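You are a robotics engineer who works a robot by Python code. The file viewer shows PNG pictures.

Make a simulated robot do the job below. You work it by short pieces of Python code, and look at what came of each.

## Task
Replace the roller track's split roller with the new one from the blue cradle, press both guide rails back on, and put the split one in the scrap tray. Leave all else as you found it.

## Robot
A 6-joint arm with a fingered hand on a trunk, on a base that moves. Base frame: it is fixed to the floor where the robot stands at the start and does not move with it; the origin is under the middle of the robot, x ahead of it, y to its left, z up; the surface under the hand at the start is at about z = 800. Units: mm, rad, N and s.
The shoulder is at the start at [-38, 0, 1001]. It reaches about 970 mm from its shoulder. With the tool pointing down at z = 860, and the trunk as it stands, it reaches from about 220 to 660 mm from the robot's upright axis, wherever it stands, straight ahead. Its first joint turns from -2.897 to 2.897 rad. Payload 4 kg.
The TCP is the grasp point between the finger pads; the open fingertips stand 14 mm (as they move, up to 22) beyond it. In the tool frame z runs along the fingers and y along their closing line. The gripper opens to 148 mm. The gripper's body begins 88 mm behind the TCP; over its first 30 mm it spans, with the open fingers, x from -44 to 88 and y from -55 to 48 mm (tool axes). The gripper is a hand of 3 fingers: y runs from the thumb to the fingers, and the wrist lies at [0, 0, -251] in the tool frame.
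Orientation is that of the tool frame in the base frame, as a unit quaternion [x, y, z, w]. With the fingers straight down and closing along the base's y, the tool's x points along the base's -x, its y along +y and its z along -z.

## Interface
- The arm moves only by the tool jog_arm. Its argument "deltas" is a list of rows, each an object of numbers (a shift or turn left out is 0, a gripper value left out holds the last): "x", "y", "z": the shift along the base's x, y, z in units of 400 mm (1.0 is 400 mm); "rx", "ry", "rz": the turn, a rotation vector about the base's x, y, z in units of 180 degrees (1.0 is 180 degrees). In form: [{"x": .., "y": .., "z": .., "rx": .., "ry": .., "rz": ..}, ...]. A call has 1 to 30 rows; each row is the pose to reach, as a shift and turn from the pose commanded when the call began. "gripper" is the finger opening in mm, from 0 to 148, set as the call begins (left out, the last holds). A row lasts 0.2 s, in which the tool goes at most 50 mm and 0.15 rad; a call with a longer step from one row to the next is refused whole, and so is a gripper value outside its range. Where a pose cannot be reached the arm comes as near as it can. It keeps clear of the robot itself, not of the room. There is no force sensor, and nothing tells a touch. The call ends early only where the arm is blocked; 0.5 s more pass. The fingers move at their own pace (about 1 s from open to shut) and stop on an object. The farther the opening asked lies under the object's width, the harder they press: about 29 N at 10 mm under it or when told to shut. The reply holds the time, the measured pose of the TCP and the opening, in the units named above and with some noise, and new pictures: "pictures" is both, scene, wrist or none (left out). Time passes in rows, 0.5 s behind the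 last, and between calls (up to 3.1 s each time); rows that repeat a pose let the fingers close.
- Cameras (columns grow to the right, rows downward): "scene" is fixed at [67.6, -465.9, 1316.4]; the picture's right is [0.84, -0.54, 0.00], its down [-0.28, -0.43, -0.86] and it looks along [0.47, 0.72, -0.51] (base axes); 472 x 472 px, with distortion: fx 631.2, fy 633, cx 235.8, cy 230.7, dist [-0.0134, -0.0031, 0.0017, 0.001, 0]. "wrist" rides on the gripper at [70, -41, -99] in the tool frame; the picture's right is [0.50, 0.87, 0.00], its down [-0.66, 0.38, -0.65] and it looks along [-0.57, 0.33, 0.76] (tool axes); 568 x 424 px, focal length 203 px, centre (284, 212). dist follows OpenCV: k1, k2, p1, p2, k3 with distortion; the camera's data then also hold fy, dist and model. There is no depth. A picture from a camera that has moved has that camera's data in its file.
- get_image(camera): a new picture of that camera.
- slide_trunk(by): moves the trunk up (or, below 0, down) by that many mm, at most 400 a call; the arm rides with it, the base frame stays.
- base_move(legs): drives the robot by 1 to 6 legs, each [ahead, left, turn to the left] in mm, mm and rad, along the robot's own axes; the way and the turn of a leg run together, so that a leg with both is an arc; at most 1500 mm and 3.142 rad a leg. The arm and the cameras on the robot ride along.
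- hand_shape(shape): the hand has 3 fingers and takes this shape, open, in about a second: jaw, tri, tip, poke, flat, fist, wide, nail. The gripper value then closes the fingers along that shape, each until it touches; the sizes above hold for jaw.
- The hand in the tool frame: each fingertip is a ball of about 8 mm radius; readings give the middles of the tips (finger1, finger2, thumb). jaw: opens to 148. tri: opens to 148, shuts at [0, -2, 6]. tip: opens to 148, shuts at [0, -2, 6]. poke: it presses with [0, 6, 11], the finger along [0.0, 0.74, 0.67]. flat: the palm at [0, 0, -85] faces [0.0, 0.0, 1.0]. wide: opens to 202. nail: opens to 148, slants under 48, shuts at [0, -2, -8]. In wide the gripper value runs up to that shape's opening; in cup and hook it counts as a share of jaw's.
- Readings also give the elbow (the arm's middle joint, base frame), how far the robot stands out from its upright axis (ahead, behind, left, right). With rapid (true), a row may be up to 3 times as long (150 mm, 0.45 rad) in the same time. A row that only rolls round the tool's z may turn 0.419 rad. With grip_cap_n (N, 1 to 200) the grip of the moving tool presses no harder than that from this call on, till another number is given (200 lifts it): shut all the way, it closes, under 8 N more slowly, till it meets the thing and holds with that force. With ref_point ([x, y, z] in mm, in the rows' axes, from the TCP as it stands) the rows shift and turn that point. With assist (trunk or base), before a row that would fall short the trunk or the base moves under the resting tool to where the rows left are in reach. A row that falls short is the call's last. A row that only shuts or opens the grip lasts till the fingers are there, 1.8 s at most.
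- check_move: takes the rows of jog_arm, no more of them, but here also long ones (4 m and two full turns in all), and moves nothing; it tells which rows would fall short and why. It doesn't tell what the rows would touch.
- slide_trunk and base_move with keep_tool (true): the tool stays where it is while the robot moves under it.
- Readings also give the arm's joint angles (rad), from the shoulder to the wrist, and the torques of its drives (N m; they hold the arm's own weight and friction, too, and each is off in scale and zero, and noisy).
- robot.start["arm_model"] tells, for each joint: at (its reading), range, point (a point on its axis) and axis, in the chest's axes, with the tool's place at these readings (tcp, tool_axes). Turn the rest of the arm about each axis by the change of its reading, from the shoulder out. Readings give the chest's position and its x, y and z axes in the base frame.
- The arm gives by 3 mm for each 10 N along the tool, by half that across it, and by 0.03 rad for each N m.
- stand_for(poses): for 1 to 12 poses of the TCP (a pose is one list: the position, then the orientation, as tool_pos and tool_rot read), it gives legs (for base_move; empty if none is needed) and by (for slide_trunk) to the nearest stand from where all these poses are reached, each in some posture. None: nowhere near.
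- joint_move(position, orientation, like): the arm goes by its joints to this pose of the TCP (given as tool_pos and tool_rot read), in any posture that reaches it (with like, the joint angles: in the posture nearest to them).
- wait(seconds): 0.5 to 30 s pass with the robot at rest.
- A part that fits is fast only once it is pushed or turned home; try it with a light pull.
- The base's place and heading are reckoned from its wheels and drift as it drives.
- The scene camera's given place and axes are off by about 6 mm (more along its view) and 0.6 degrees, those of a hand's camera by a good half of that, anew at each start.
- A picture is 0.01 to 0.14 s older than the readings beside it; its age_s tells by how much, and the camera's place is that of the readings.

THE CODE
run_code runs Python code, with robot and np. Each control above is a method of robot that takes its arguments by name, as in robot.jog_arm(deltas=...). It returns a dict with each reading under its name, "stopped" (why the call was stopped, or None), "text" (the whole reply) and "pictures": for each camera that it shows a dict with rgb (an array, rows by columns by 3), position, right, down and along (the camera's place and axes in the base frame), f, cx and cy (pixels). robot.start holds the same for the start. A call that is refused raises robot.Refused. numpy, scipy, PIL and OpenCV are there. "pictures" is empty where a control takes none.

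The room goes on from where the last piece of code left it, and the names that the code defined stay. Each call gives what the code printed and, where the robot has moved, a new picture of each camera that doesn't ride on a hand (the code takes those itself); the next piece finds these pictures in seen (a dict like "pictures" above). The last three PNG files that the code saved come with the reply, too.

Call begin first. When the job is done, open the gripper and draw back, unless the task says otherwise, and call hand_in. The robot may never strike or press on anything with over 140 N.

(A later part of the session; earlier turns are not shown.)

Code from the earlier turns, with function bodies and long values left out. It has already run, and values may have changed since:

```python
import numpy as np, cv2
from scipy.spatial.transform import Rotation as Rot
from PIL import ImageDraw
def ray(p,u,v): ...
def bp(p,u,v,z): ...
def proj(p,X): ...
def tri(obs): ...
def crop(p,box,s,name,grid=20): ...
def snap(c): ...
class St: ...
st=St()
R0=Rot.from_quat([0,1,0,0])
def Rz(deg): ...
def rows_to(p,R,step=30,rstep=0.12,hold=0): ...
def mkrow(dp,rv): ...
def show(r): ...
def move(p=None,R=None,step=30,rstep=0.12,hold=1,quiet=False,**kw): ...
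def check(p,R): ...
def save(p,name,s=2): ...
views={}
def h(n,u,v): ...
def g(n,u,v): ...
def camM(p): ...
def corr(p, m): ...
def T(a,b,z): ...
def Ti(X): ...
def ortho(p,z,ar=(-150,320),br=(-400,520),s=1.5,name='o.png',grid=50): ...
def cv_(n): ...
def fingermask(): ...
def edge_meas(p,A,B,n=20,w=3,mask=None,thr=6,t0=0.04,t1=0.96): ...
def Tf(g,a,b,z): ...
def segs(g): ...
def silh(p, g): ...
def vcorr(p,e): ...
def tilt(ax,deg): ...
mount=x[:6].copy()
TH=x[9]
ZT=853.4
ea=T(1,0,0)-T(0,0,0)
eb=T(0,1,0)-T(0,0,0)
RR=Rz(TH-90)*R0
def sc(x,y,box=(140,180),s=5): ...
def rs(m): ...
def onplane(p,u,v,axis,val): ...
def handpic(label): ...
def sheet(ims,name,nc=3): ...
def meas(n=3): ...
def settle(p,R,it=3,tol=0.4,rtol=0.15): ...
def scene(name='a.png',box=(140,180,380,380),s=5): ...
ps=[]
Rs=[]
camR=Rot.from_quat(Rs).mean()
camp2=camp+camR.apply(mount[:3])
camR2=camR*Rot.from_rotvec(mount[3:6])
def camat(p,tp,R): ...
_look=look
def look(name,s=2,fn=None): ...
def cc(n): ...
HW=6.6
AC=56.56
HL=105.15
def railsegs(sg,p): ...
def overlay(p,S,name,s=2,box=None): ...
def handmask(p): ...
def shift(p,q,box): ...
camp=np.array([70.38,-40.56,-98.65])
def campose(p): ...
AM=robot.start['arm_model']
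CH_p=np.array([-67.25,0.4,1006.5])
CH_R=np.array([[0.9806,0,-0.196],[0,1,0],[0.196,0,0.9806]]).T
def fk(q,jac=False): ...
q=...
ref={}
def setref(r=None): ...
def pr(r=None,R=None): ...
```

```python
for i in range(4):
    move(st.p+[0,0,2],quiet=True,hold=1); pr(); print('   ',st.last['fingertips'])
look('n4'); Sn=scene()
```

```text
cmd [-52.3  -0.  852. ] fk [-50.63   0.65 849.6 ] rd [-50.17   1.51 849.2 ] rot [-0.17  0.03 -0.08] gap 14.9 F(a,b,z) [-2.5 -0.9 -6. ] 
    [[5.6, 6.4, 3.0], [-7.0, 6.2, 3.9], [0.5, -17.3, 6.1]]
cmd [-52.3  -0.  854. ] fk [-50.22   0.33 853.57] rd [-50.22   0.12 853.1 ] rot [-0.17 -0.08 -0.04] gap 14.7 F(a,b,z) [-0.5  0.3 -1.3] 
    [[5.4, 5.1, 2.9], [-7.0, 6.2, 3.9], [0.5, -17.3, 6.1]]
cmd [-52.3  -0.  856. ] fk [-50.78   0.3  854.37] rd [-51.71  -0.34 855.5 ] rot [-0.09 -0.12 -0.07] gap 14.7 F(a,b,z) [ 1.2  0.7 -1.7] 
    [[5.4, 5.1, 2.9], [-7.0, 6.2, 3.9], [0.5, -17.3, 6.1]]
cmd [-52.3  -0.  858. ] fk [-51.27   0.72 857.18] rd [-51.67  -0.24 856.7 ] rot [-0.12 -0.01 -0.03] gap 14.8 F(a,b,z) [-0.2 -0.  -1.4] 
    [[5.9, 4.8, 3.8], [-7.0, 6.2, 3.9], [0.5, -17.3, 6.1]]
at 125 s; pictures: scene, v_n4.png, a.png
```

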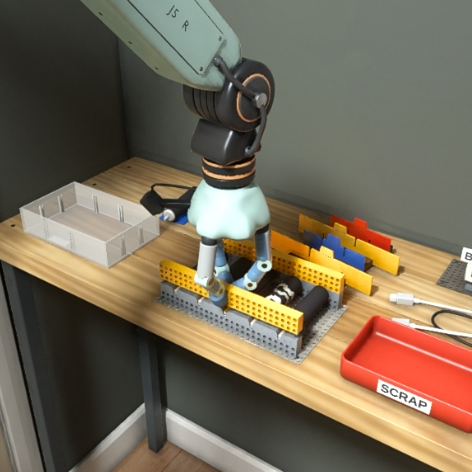

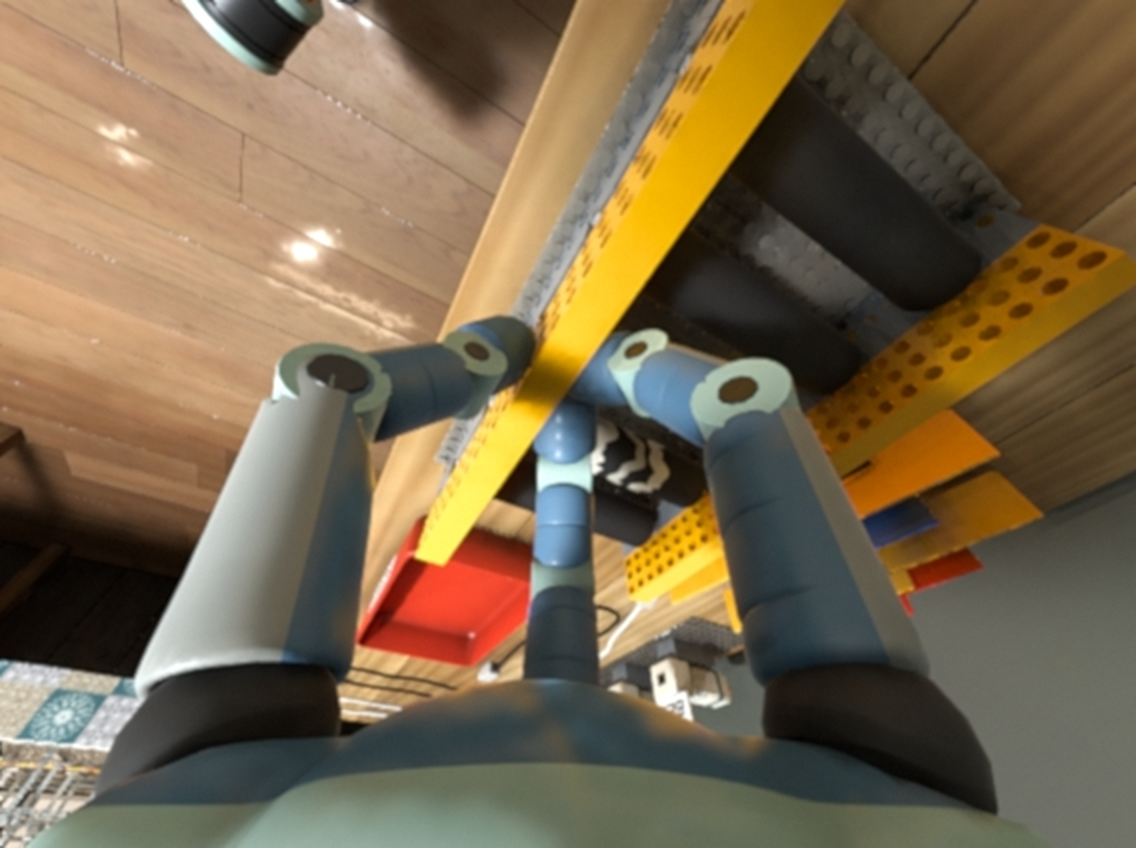

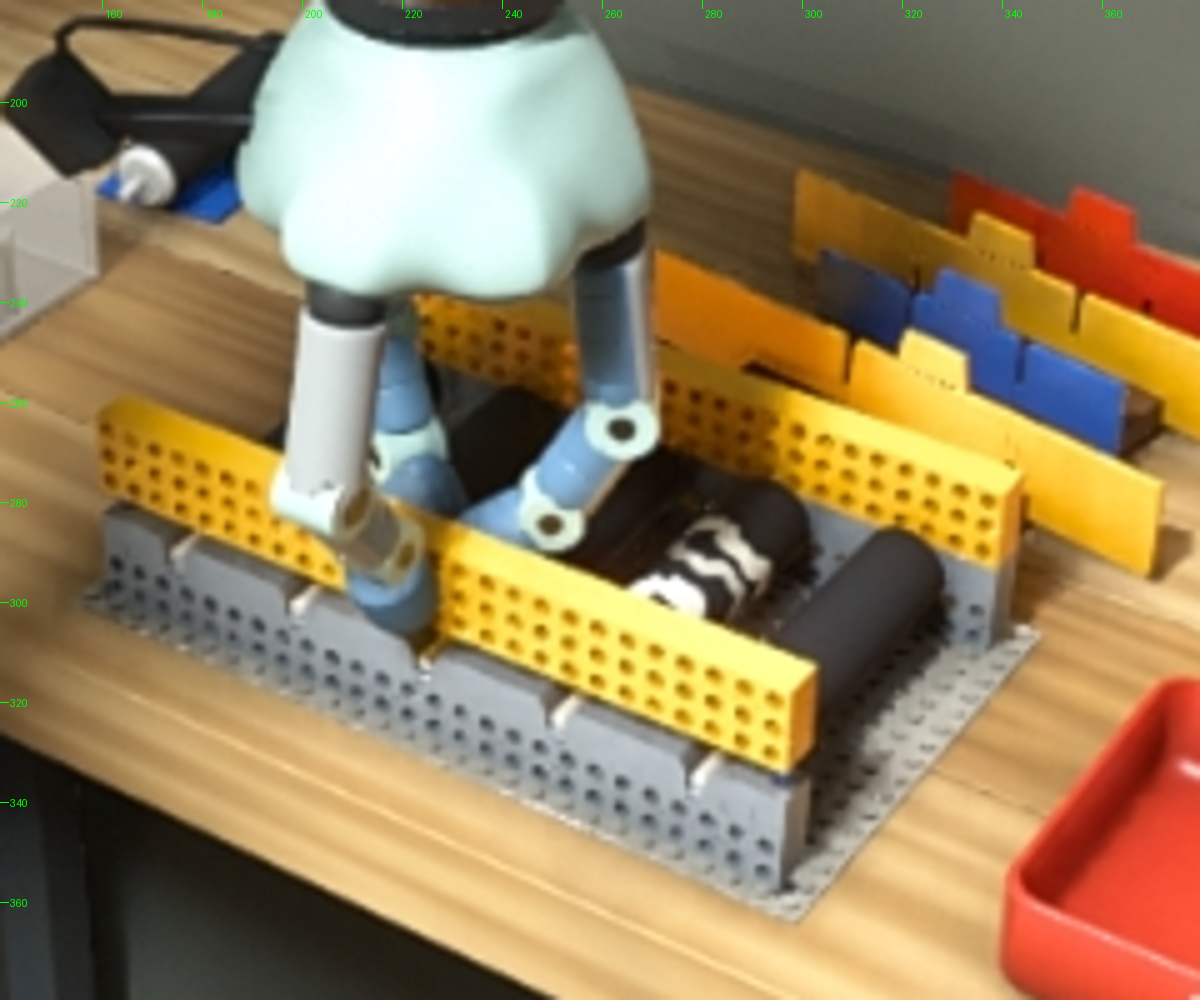

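```python
move(st.p+[0,0,8],quiet=True,step=3); pr()
move(st.p+[0,0,34],quiet=True,step=10); pr(); look('n5'); Sn=scene()
```

```text
cmd [-52.3  -0.  866. ] fk [-50.45   0.97 865.8 ] rd [-50.78   0.57 865.3 ] rot [-0.14 -0.02 -0.08] gap 14.2 F(a,b,z) [-0.8  0.3  0.1] 
cmd [-52.3  -0.  900. ] fk [-50.73   1.58 899.33] rd [-50.32   0.38 899.  ] rot [-0.13 -0.08  0.07] gap 14.2 F(a,b,z) [-2.5  0.5  1.5]
at 128 s; pictures: scene, v_n5.png, a.png
```

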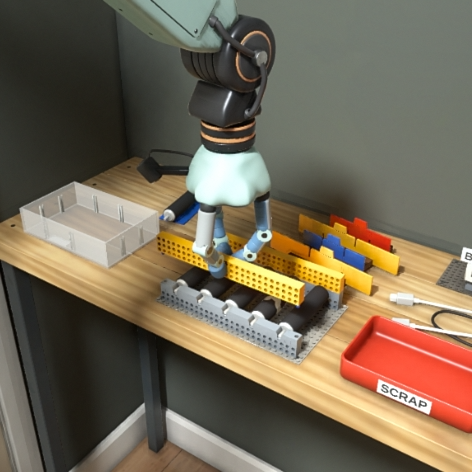

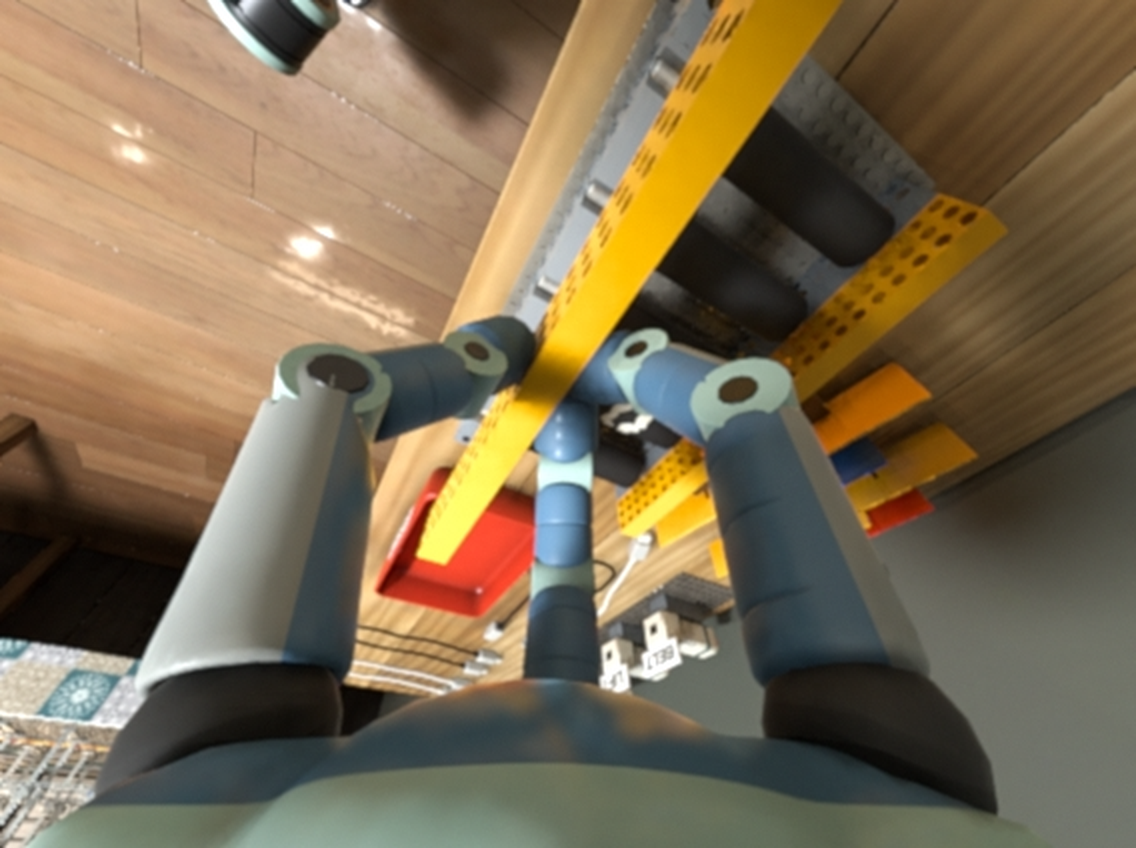

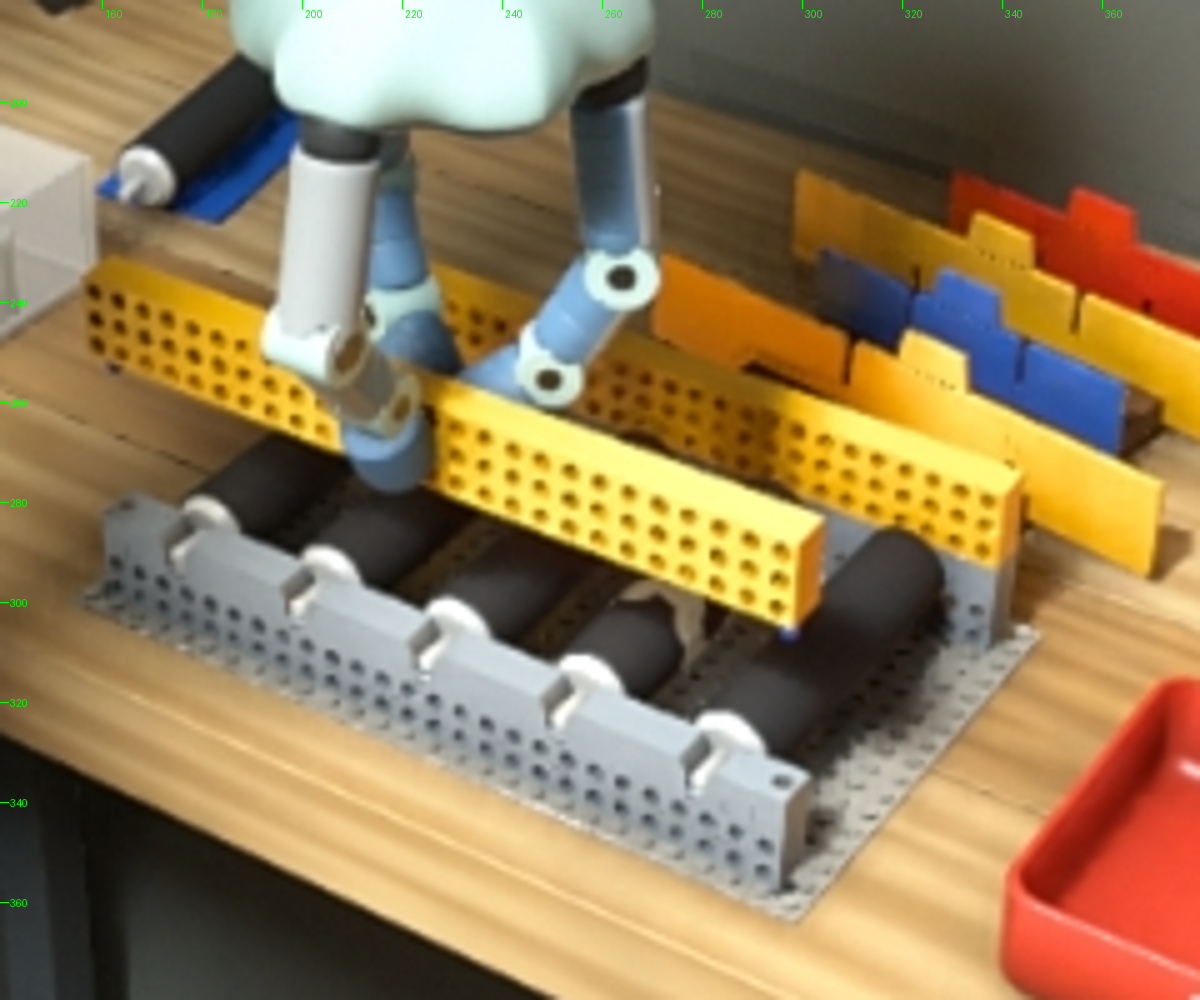

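```python
RT=Rz(TH)*R0
move(T(-52,0,925),quiet=True)
move(T(25,172,925),RT,step=20,rstep=0.08,quiet=True); pr()
move(T(25,172,845),step=15,quiet=True); pr(); setref()
look('p0'); Sn=scene(box=(100,140,300,320),s=5)
```

```text
cmd [ 25. 172. 925.] fk [ 26.38 172.67 923.04] rd [ 26.68 172.04 923.6 ] rot [0.   0.06 0.09] gap 14.2 F(a,b,z) [ 1.1 -0.3 -5.5] 
cmd [ 25. 172. 845.] fk [ 25.77 174.34 844.68] rd [ 26.65 171.95 844.5 ] rot [ 0.08  0.12 -0.01] gap 14.2 F(a,b,z) [ 2.3 -1.2 -8.1]
at 135 s; pictures: scene, v_p0.png, a.png
```

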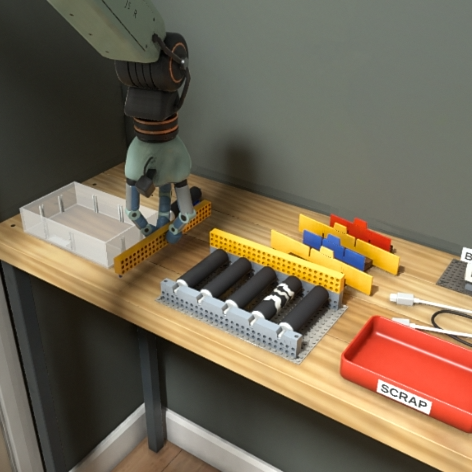

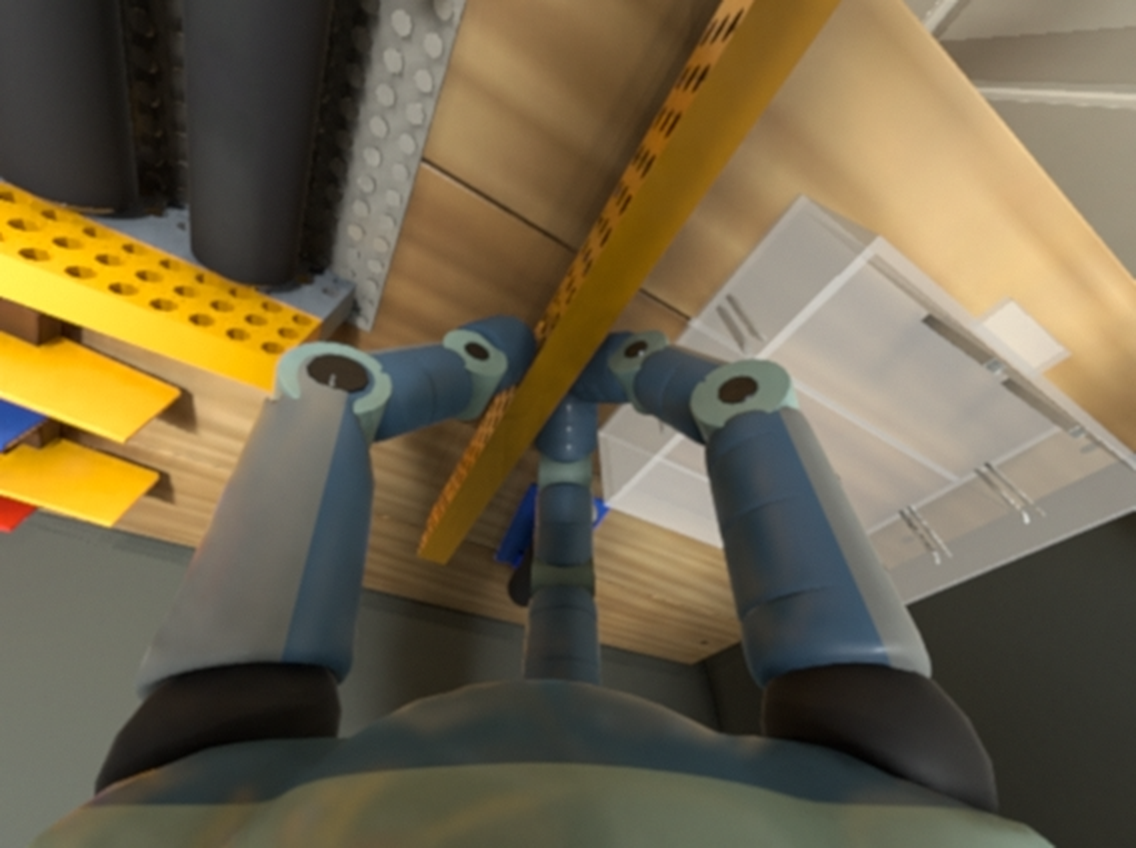

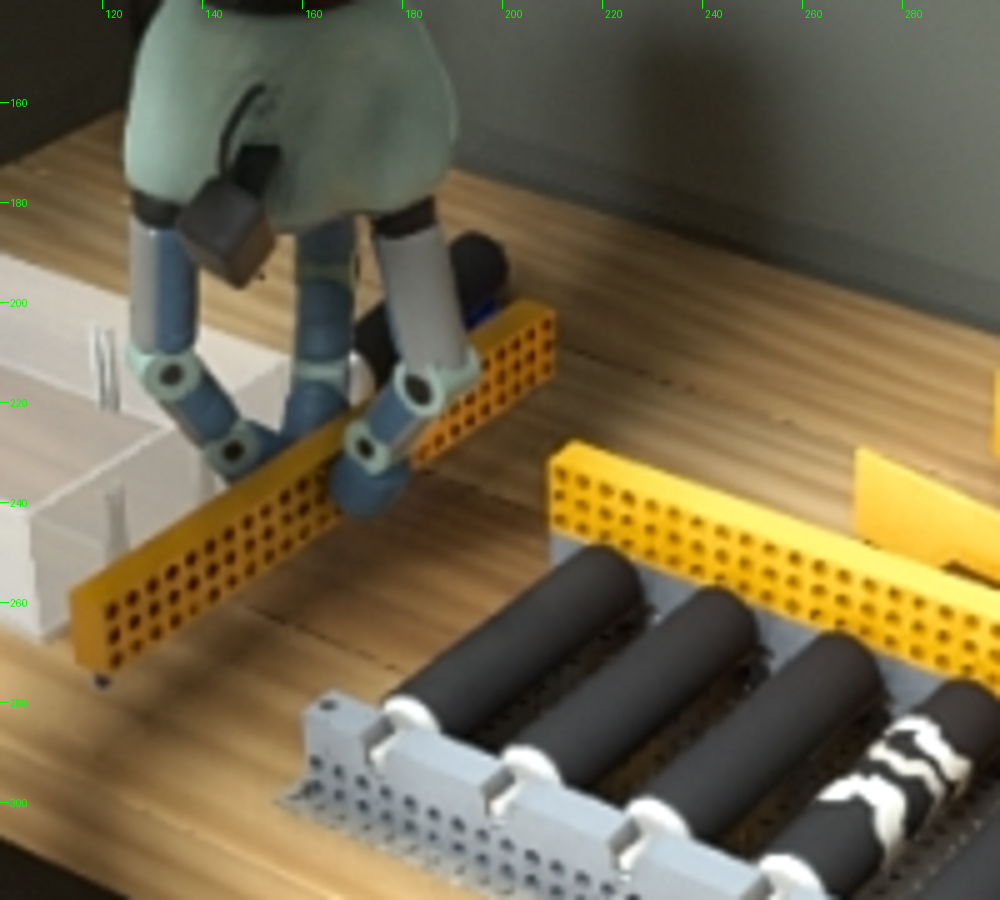

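```python
def force(r=None):
    r=r or st.last; p,Rf,J=fk(r['joint angles'],True); dt=np.array(r['joint torques'])-ref['tq']; k=[0,1,3,4,5,6]
    F=-np.linalg.lstsq(J[:3,k].T,dt[k],rcond=None)[0]; return np.array([F@ea,F@eb,F[2]])
move(T(25,172,834),step=5,quiet=True); setref(); pr()
for z in np.arange(832,816,-1.5):
    move(T(25,172,z),quiet=True); pr()
    if force()[2]>4: break
look('p1'); Sn=scene(box=(100,170,240,310),s=7)
```

```text
cmd [ 25. 172. 834.] fk [ 25.96 173.12 834.17] rd [ 26.56 172.53 834.2 ] rot [ 0.07 -0.01 -0.11] gap 14.2 F(a,b,z) [ 0.  0. -0.] 
cmd [ 25. 172. 832.] fk [ 26.05 172.87 832.04] rd [ 25.67 173.23 832.9 ] rot [ 0.04  0.05 -0.09] gap 14.2 F(a,b,z) [-0.1 -0.9 -0.2] 
cmd [ 25.  172.  830.5] fk [ 25.66 172.04 830.07] rd [ 24.91 171.7  829.2 ] rot [ 0.04  0.06 -0.06] gap 14.2 F(a,b,z) [ 0.1 -0.1 -0.5] 
cmd [ 25. 172. 829.] fk [ 26.46 172.3  829.55] rd [ 26.8  172.32 828.1 ] rot [ 0.15 -0.07 -0.05] gap 14.2 F(a,b,z) [ 0.1 -0.3 -0.5] 
cmd [ 25.  172.  827.5] fk [ 25.4  171.15 825.79] rd [ 25.66 171.17 828.  ] rot [-0.07  0.13 -0.04] gap 14.2 F(a,b,z) [ 0.2 -0.2 -0.7] 
cmd [ 25. 172. 826.] fk [ 25.38 171.3  825.72] rd [ 24.84 170.76 826.4 ] rot [ 0.07 -0.05 -0.03] gap 14.2 F(a,b,z) [ 0.7  0.2 -0.2] 
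cmd [ 25.  172.  824.5] fk [ 24.87 172.16 825.55] rd [ 24.49 171.23 826.3 ] rot [ 0.03 -0.03 -0.04] gap 14.2 F(a,b,z) [ 1.  -1.4  2. ] 
cmd [ 25. 172. 823.] fk [ 25.4  172.21 825.34] rd [ 25.56 171.43 825.7 ] rot [-0.01  0.02 -0.05] gap 14.2 F(a,b,z) [-0.7 -1.6  4.2]
at 140 s; pictures: scene, v_p1.png, a.png
```

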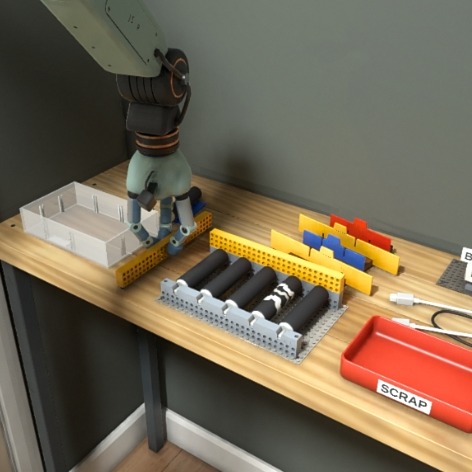

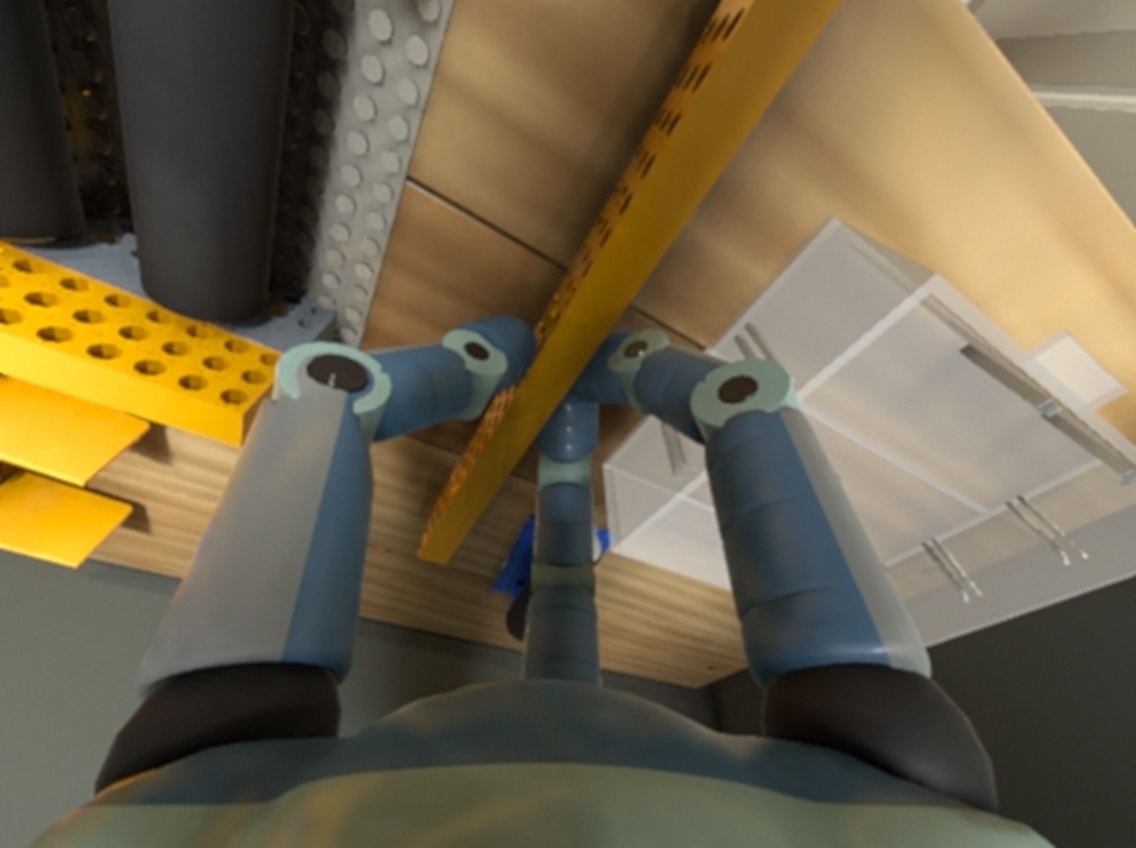

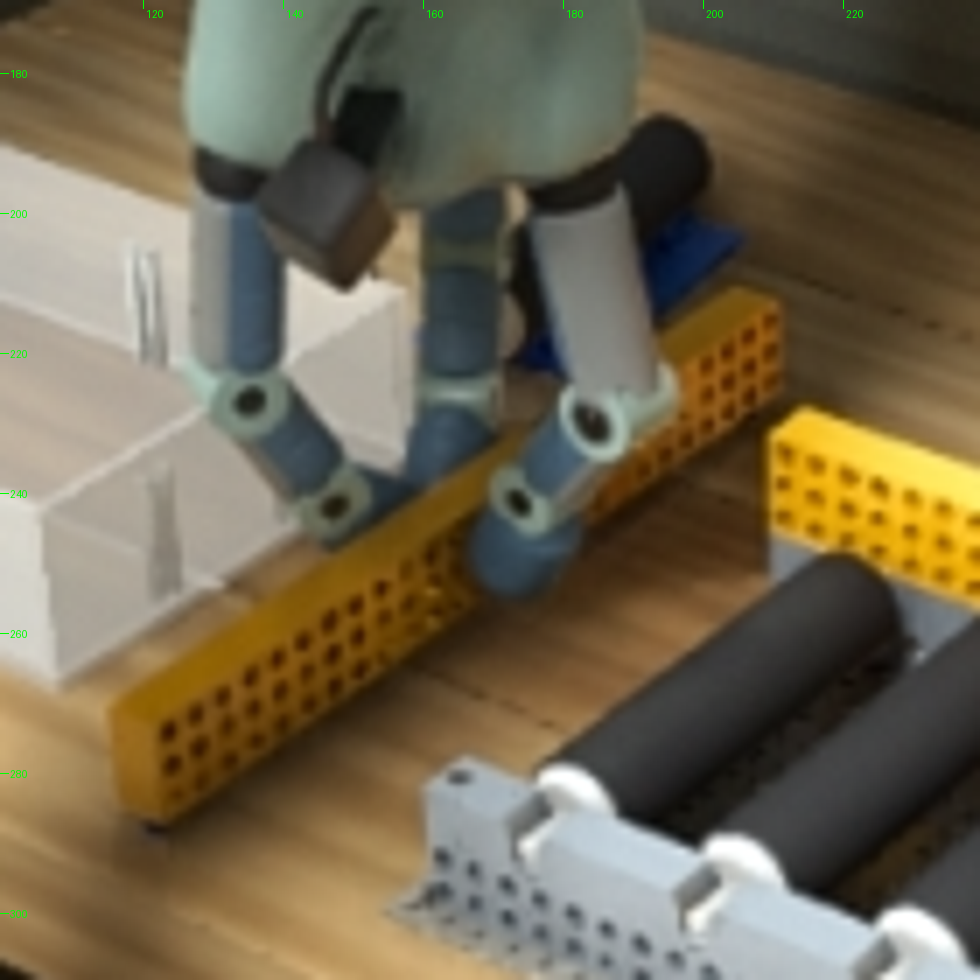

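```python
move(T(25,172,825),quiet=True); pr()
for gp in (13,17,21,25):
    move(gripper=gp,hold=4,quiet=True); pr(); print('   ',st.last['fingertips'])
robot.wait(seconds=2)
look('p2'); Sn=scene(box=(100,170,240,310),s=7)
```

```text
cmd [ 25. 172. 825.] fk [ 24.84 172.08 825.83] rd [ 25.33 171.42 825.9 ] rot [-0.01  0.02 -0.05] gap 14.2 F(a,b,z) [ 1.1  0.  -1.1] 
cmd [ 25. 172. 825.] fk [ 24.8  172.26 825.83] rd [ 25.43 171.38 826.1 ] rot [ 0.03  0.04 -0.03] gap 14.6 F(a,b,z) [-0.4 -0.6  2.9] 
    [[7.2, 5.9, 4.5], [-8.3, 5.8, 3.0], [0.5, -17.3, 6.1]]
cmd [ 25. 172. 825.] fk [ 24.92 172.43 824.79] rd [ 25.43 171.38 825.4 ] rot [ 0.04  0.05 -0.02] gap 17.1 F(a,b,z) [-0.1 -0.3  1.4] 
    [[7.7, 7.6, 4.1], [-8.0, 7.1, 2.7], [0.2, -19.0, 6.4]]
cmd [ 25. 172. 825.] fk [ 24.92 172.43 824.79] rd [ 25.43 171.38 825.2 ] rot [ 0.04  0.05 -0.02] gap 18.5 F(a,b,z) [-0.1 -0.2 -0.8] 
    [[10.9, 7.2, 5.4], [-10.4, 7.3, 5.3], [0.2, -19.0, 6.4]]
cmd [ 25. 172. 825.] fk [ 24.92 172.43 824.79] rd [ 25.43 171.38 825.2 ] rot [ 0.04  0.05 -0.02] gap 23.9 F(a,b,z) [-0.1 -0.4 -0.1] 
    [[17.5, 11.0, 5.8], [-17.0, 9.4, 6.2], [0.4, -20.6, 6.0]]
at 149 s; pictures: scene, v_p2.png, a.png
```

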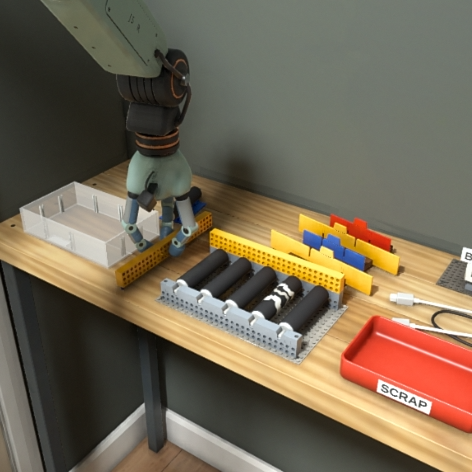

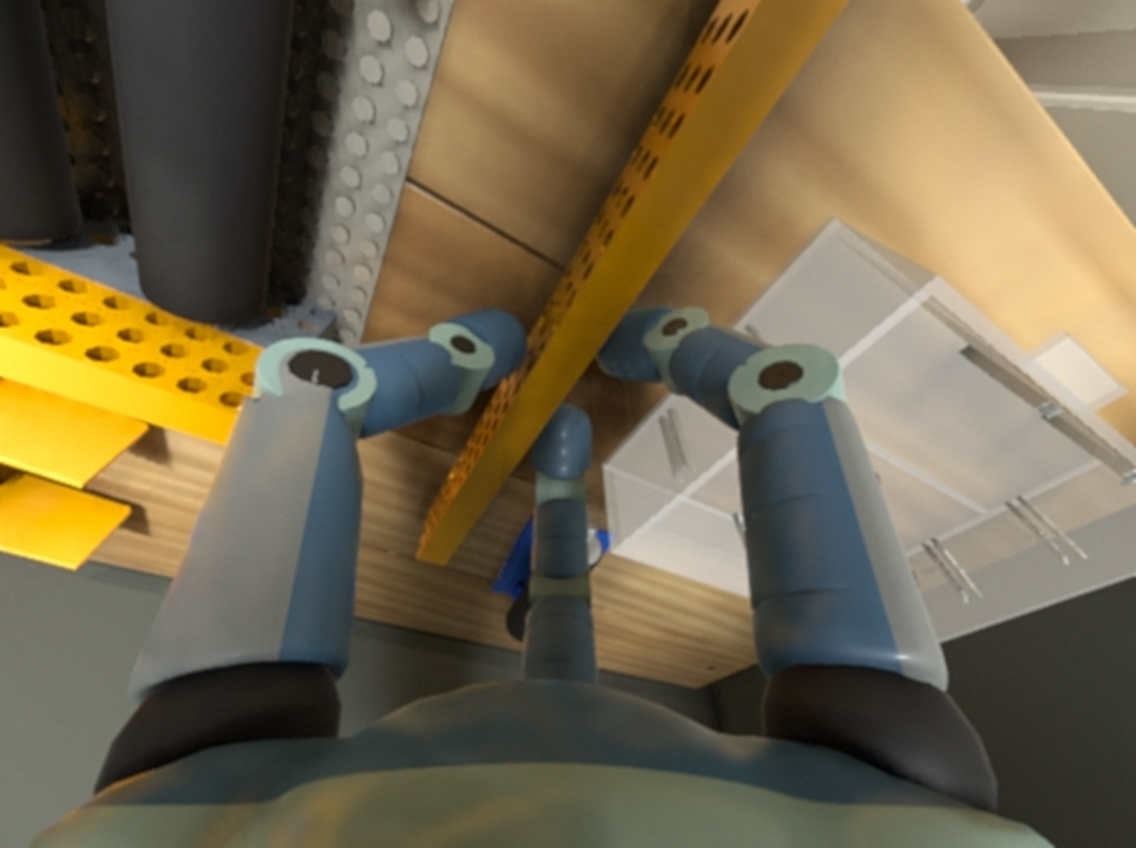

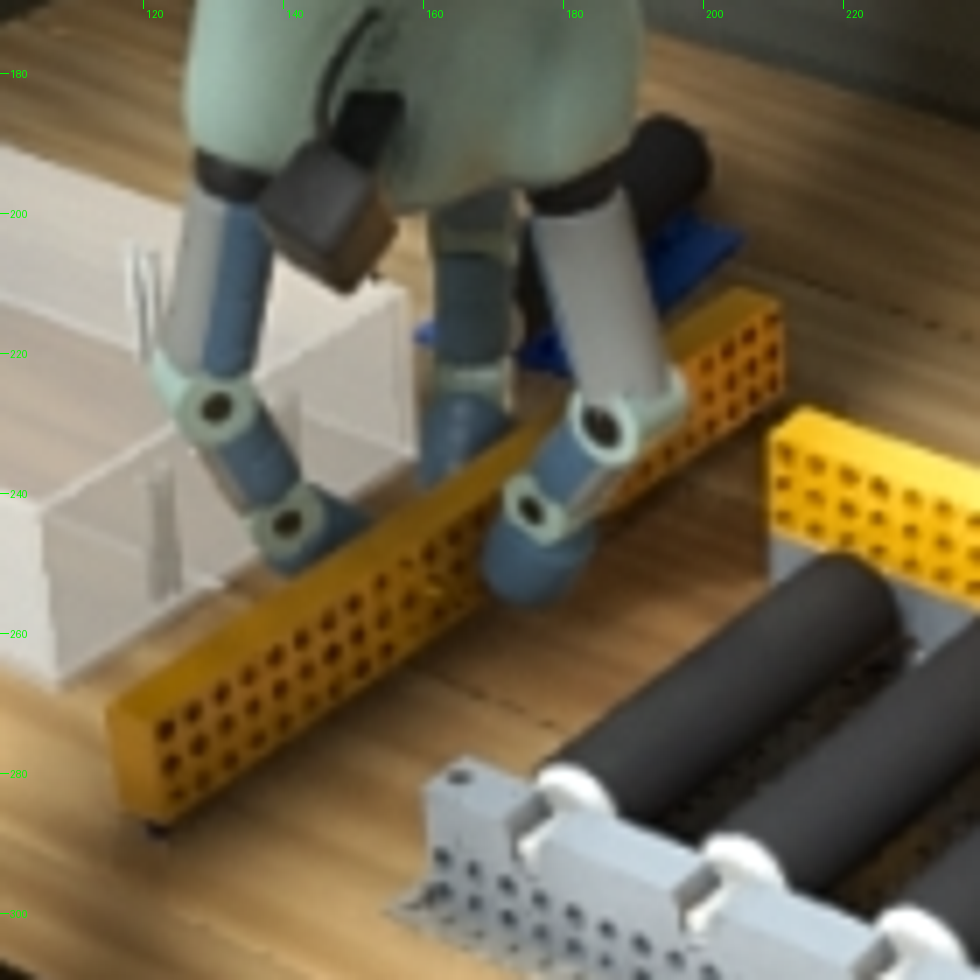

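```python
move(gripper=29,hold=4,quiet=True); pr(); print('   ',st.last['fingertips'])
robot.wait(seconds=2)
look('p3'); Sn=scene(box=(100,170,240,310),s=7)
for bx in((330,0,420,60),(195,255,235,290)):
    print([shift(views['p1'],views[k],bx) for k in('p2','p3')])
```

```text
cmd [ 25. 172. 825.] fk [ 24.92 172.43 824.79] rd [ 25.43 171.38 825.2 ] rot [ 0.04  0.05 -0.02] gap 28.2 F(a,b,z) [-0.4 -0.6  0.3] 
    [[18.8, 11.4, 5.5], [-18.9, 11.2, 6.4], [0.4, -22.1, 6.7]]
[array([0.42, 0.99], dtype=float32), array([-1.43, -0.69], dtype=float32)]
[array([-0.9,  0.4], dtype=float32), array([-1.57,  0.07], dtype=float32)]
at 152 s; pictures: scene, v_p3.png, a.png
```

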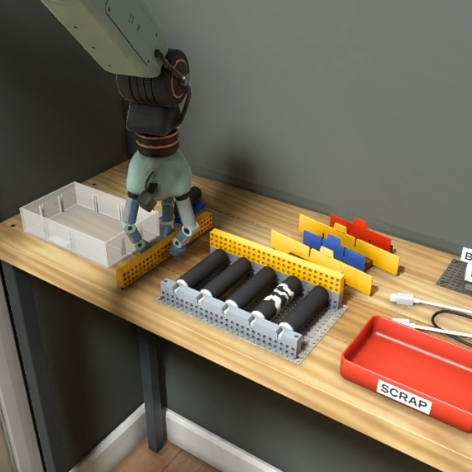

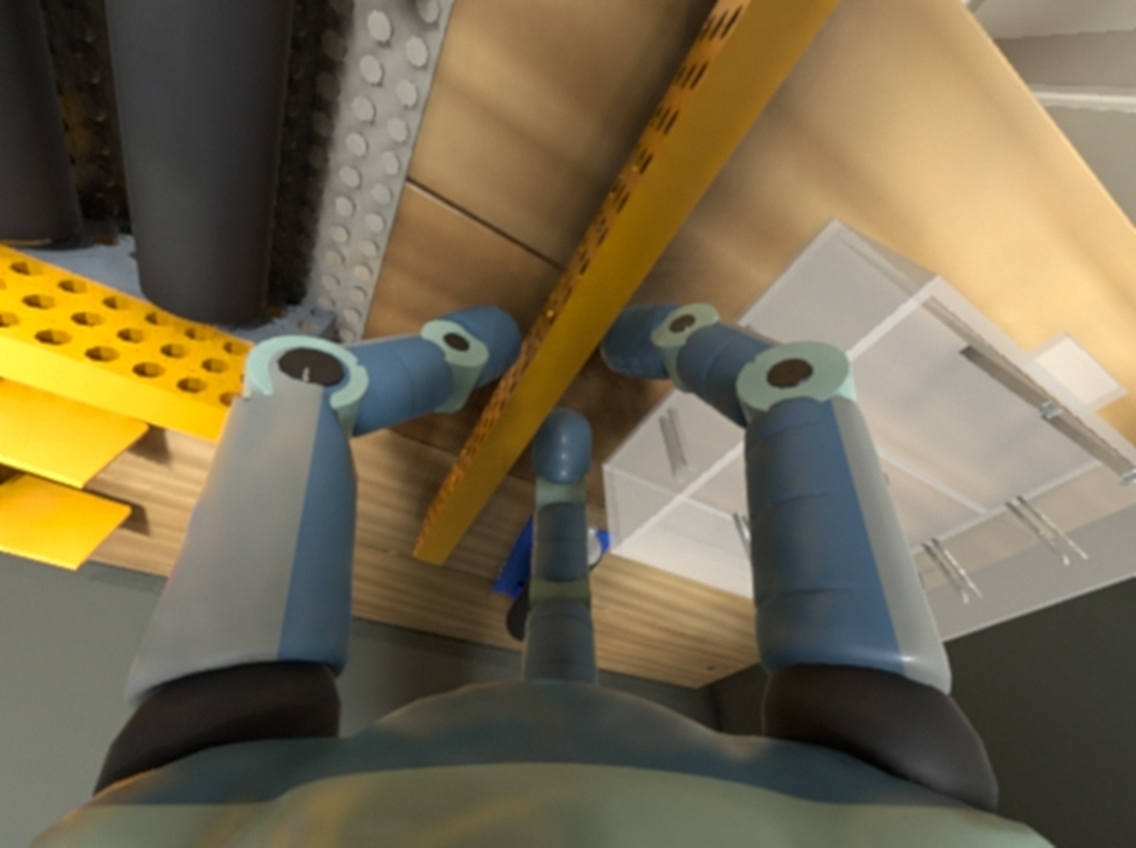

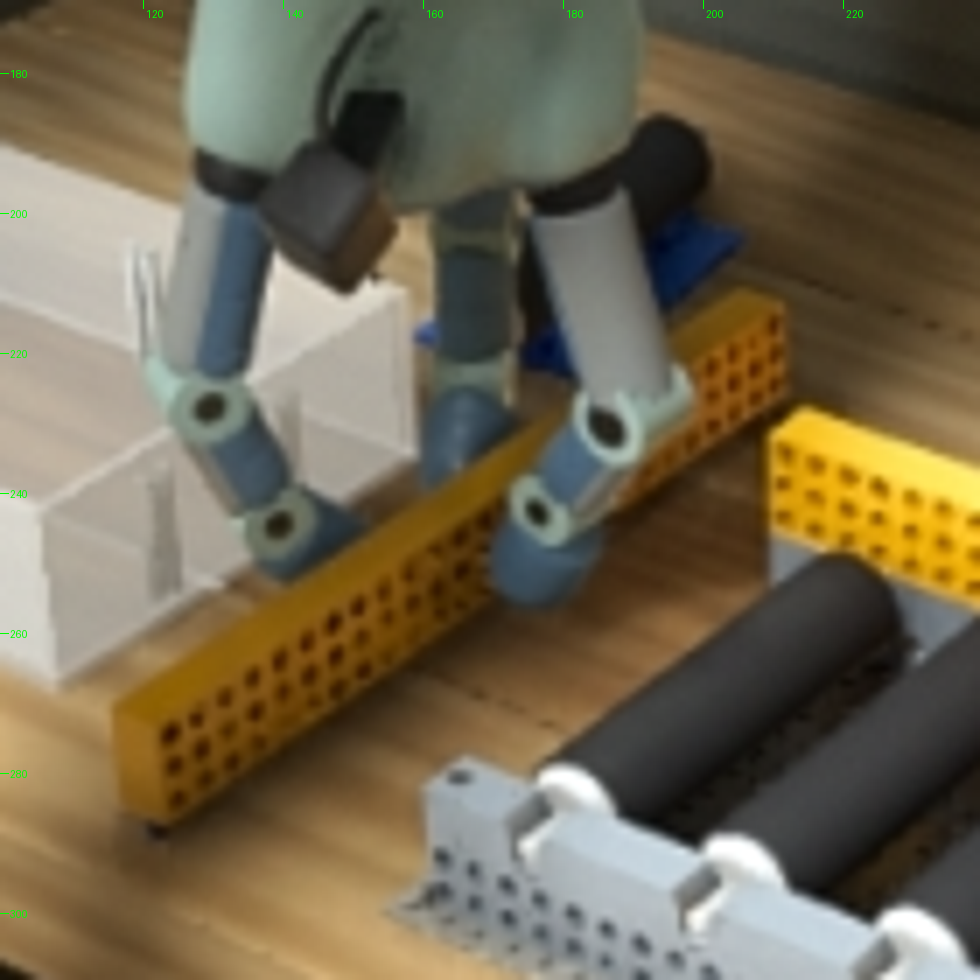

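```python
move(gripper=33,hold=4,quiet=True); pr(); print('   ',st.last['fingertips'])
robot.wait(seconds=2)
look('p4'); Sn=scene(box=(100,170,240,310),s=7)
for bx in((330,0,420,60),(195,255,235,290)):
    print([shift(views['p3'],views[k],bx) for k in('p4',)])
```

```text
cmd [ 25. 172. 825.] fk [ 24.92 172.43 824.79] rd [ 25.43 171.38 825.2 ] rot [ 0.04  0.05 -0.02] gap 31.8 F(a,b,z) [ 0.2 -0.2 -0.3] 
    [[21.4, 13.3, 5.9], [-21.8, 12.4, 5.7], [0.0, -23.4, 5.3]]
[array([ 0.02, -0.03], dtype=float32)]
[array([0.02, 0.  ], dtype=float32)]
at 156 s; pictures: scene, v_p4.png, a.png
```

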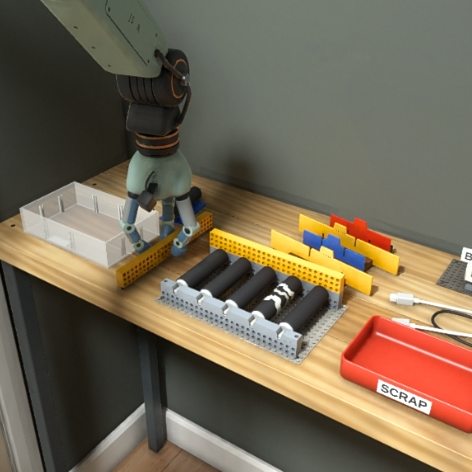

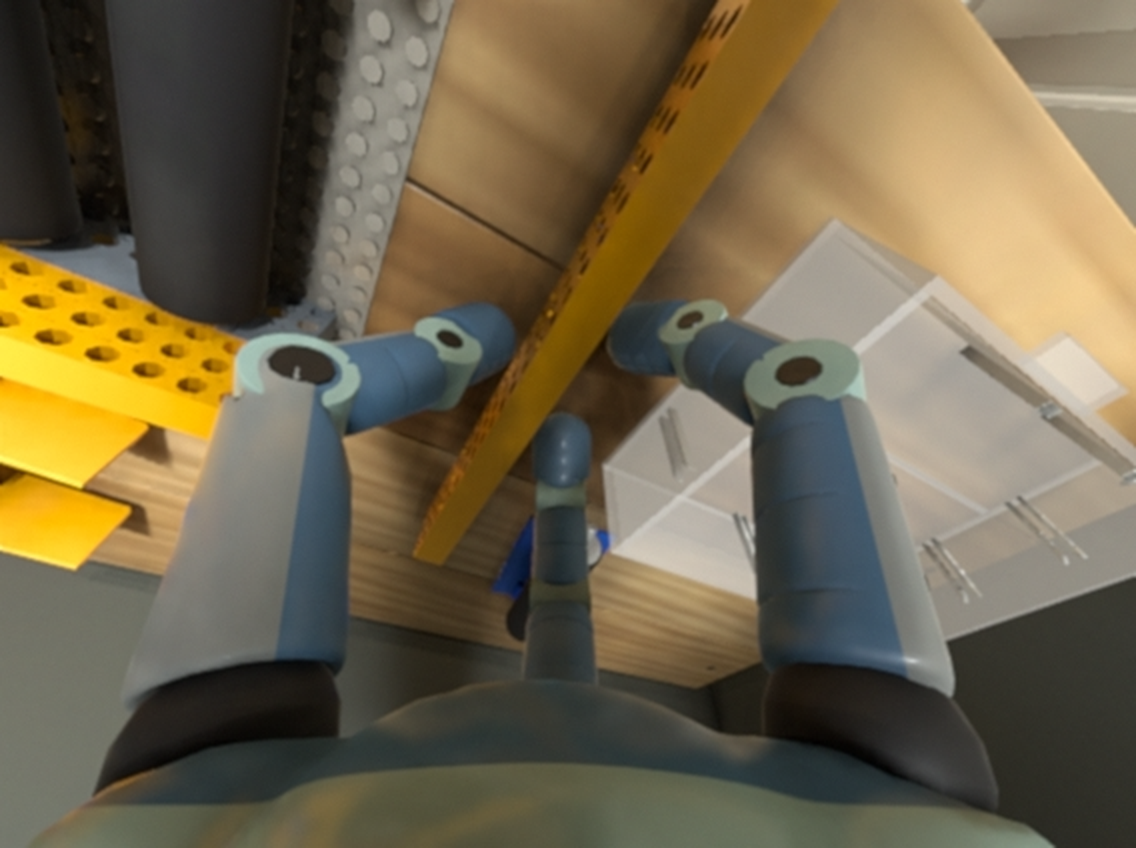

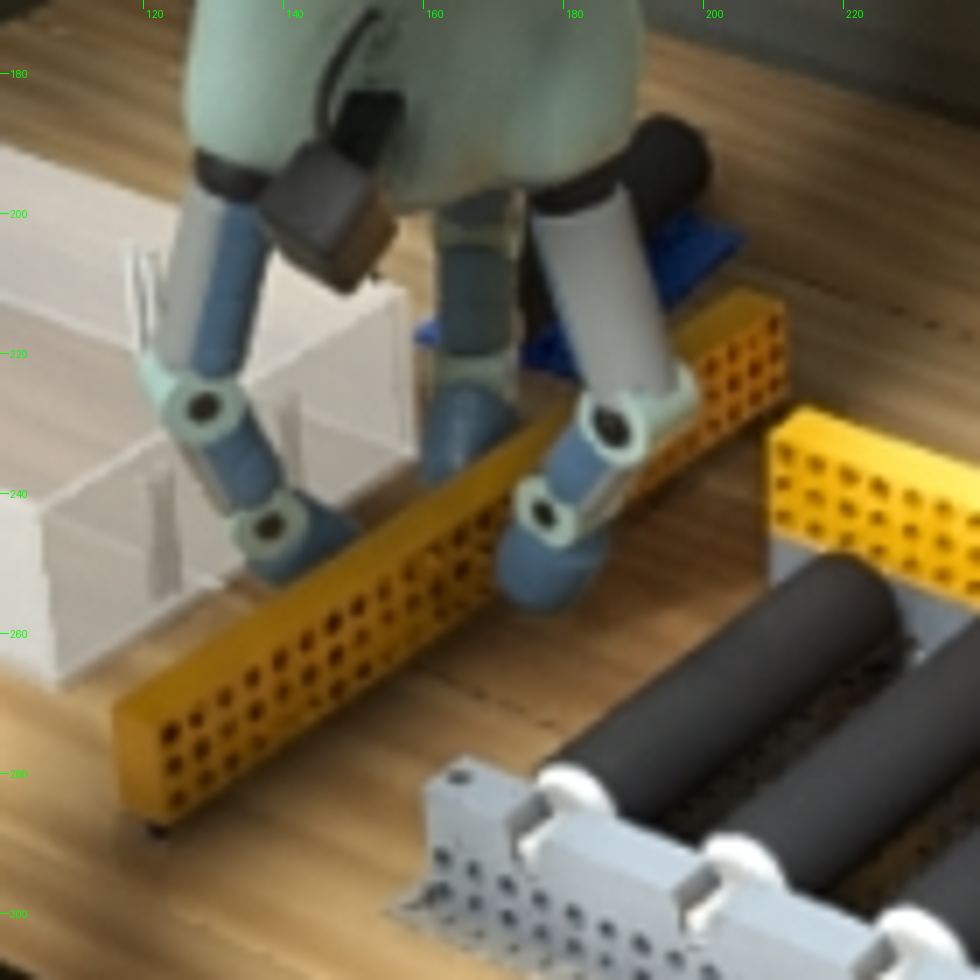

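```python
move(gripper=46,hold=4,quiet=True); look('p5')
move(T(25,172,860),step=5,quiet=True); look('p6')
move(T(25,172,910),quiet=True)
move(T(170,170,910),Rz(TH-30)*R0,quiet=True,gripper=120); look('c0')
print(st.last['text'])
move(T(190,235,900),Rz(TH-30)*R0,quiet=True); look('c1')
Sn=scene(box=(100,150,300,330),s=5)
```

```text
time: 162.5
tool_pos: [545.3, 313.9, 909.2]
tool_rot: [0.063, 0.998, 0.0, 0.002]
finger_gap: 119.7
shape: jaw
fingertips: [[59.3, 34.1, 6.0], [-59.2, 34.2, 6.1], [-0.7, -68.2, 6.4]]
joint angles: [-0.525, 0.728, 0.0, 0.906, -0.105, 1.335, -0.904]
joint torques: [-1.05, -23.93, 1.05, -6.58, -0.12, -0.03, 0.05]
elbow: [247.0, 140.3, 1205.1]
joints allow a turn about the tool's z of: [3.84, -2.094]
trunk travel left (down, up): [-150.0, 167.0]
robot x, y, heading: [-0.5, 1.8, -0.006]
stands out: [626.0, 316.0, 371.0, 260.0]
chest position: [-67.2, 0.5, 1006.5]
chest axes: [[0.9806, 0.0, -0.196], [0.0, 1.0, 0.0], [0.196, 0.0, 0.9806]]
at 164 s; pictures: scene, v_c0.png, v_c1.png, a.png
```

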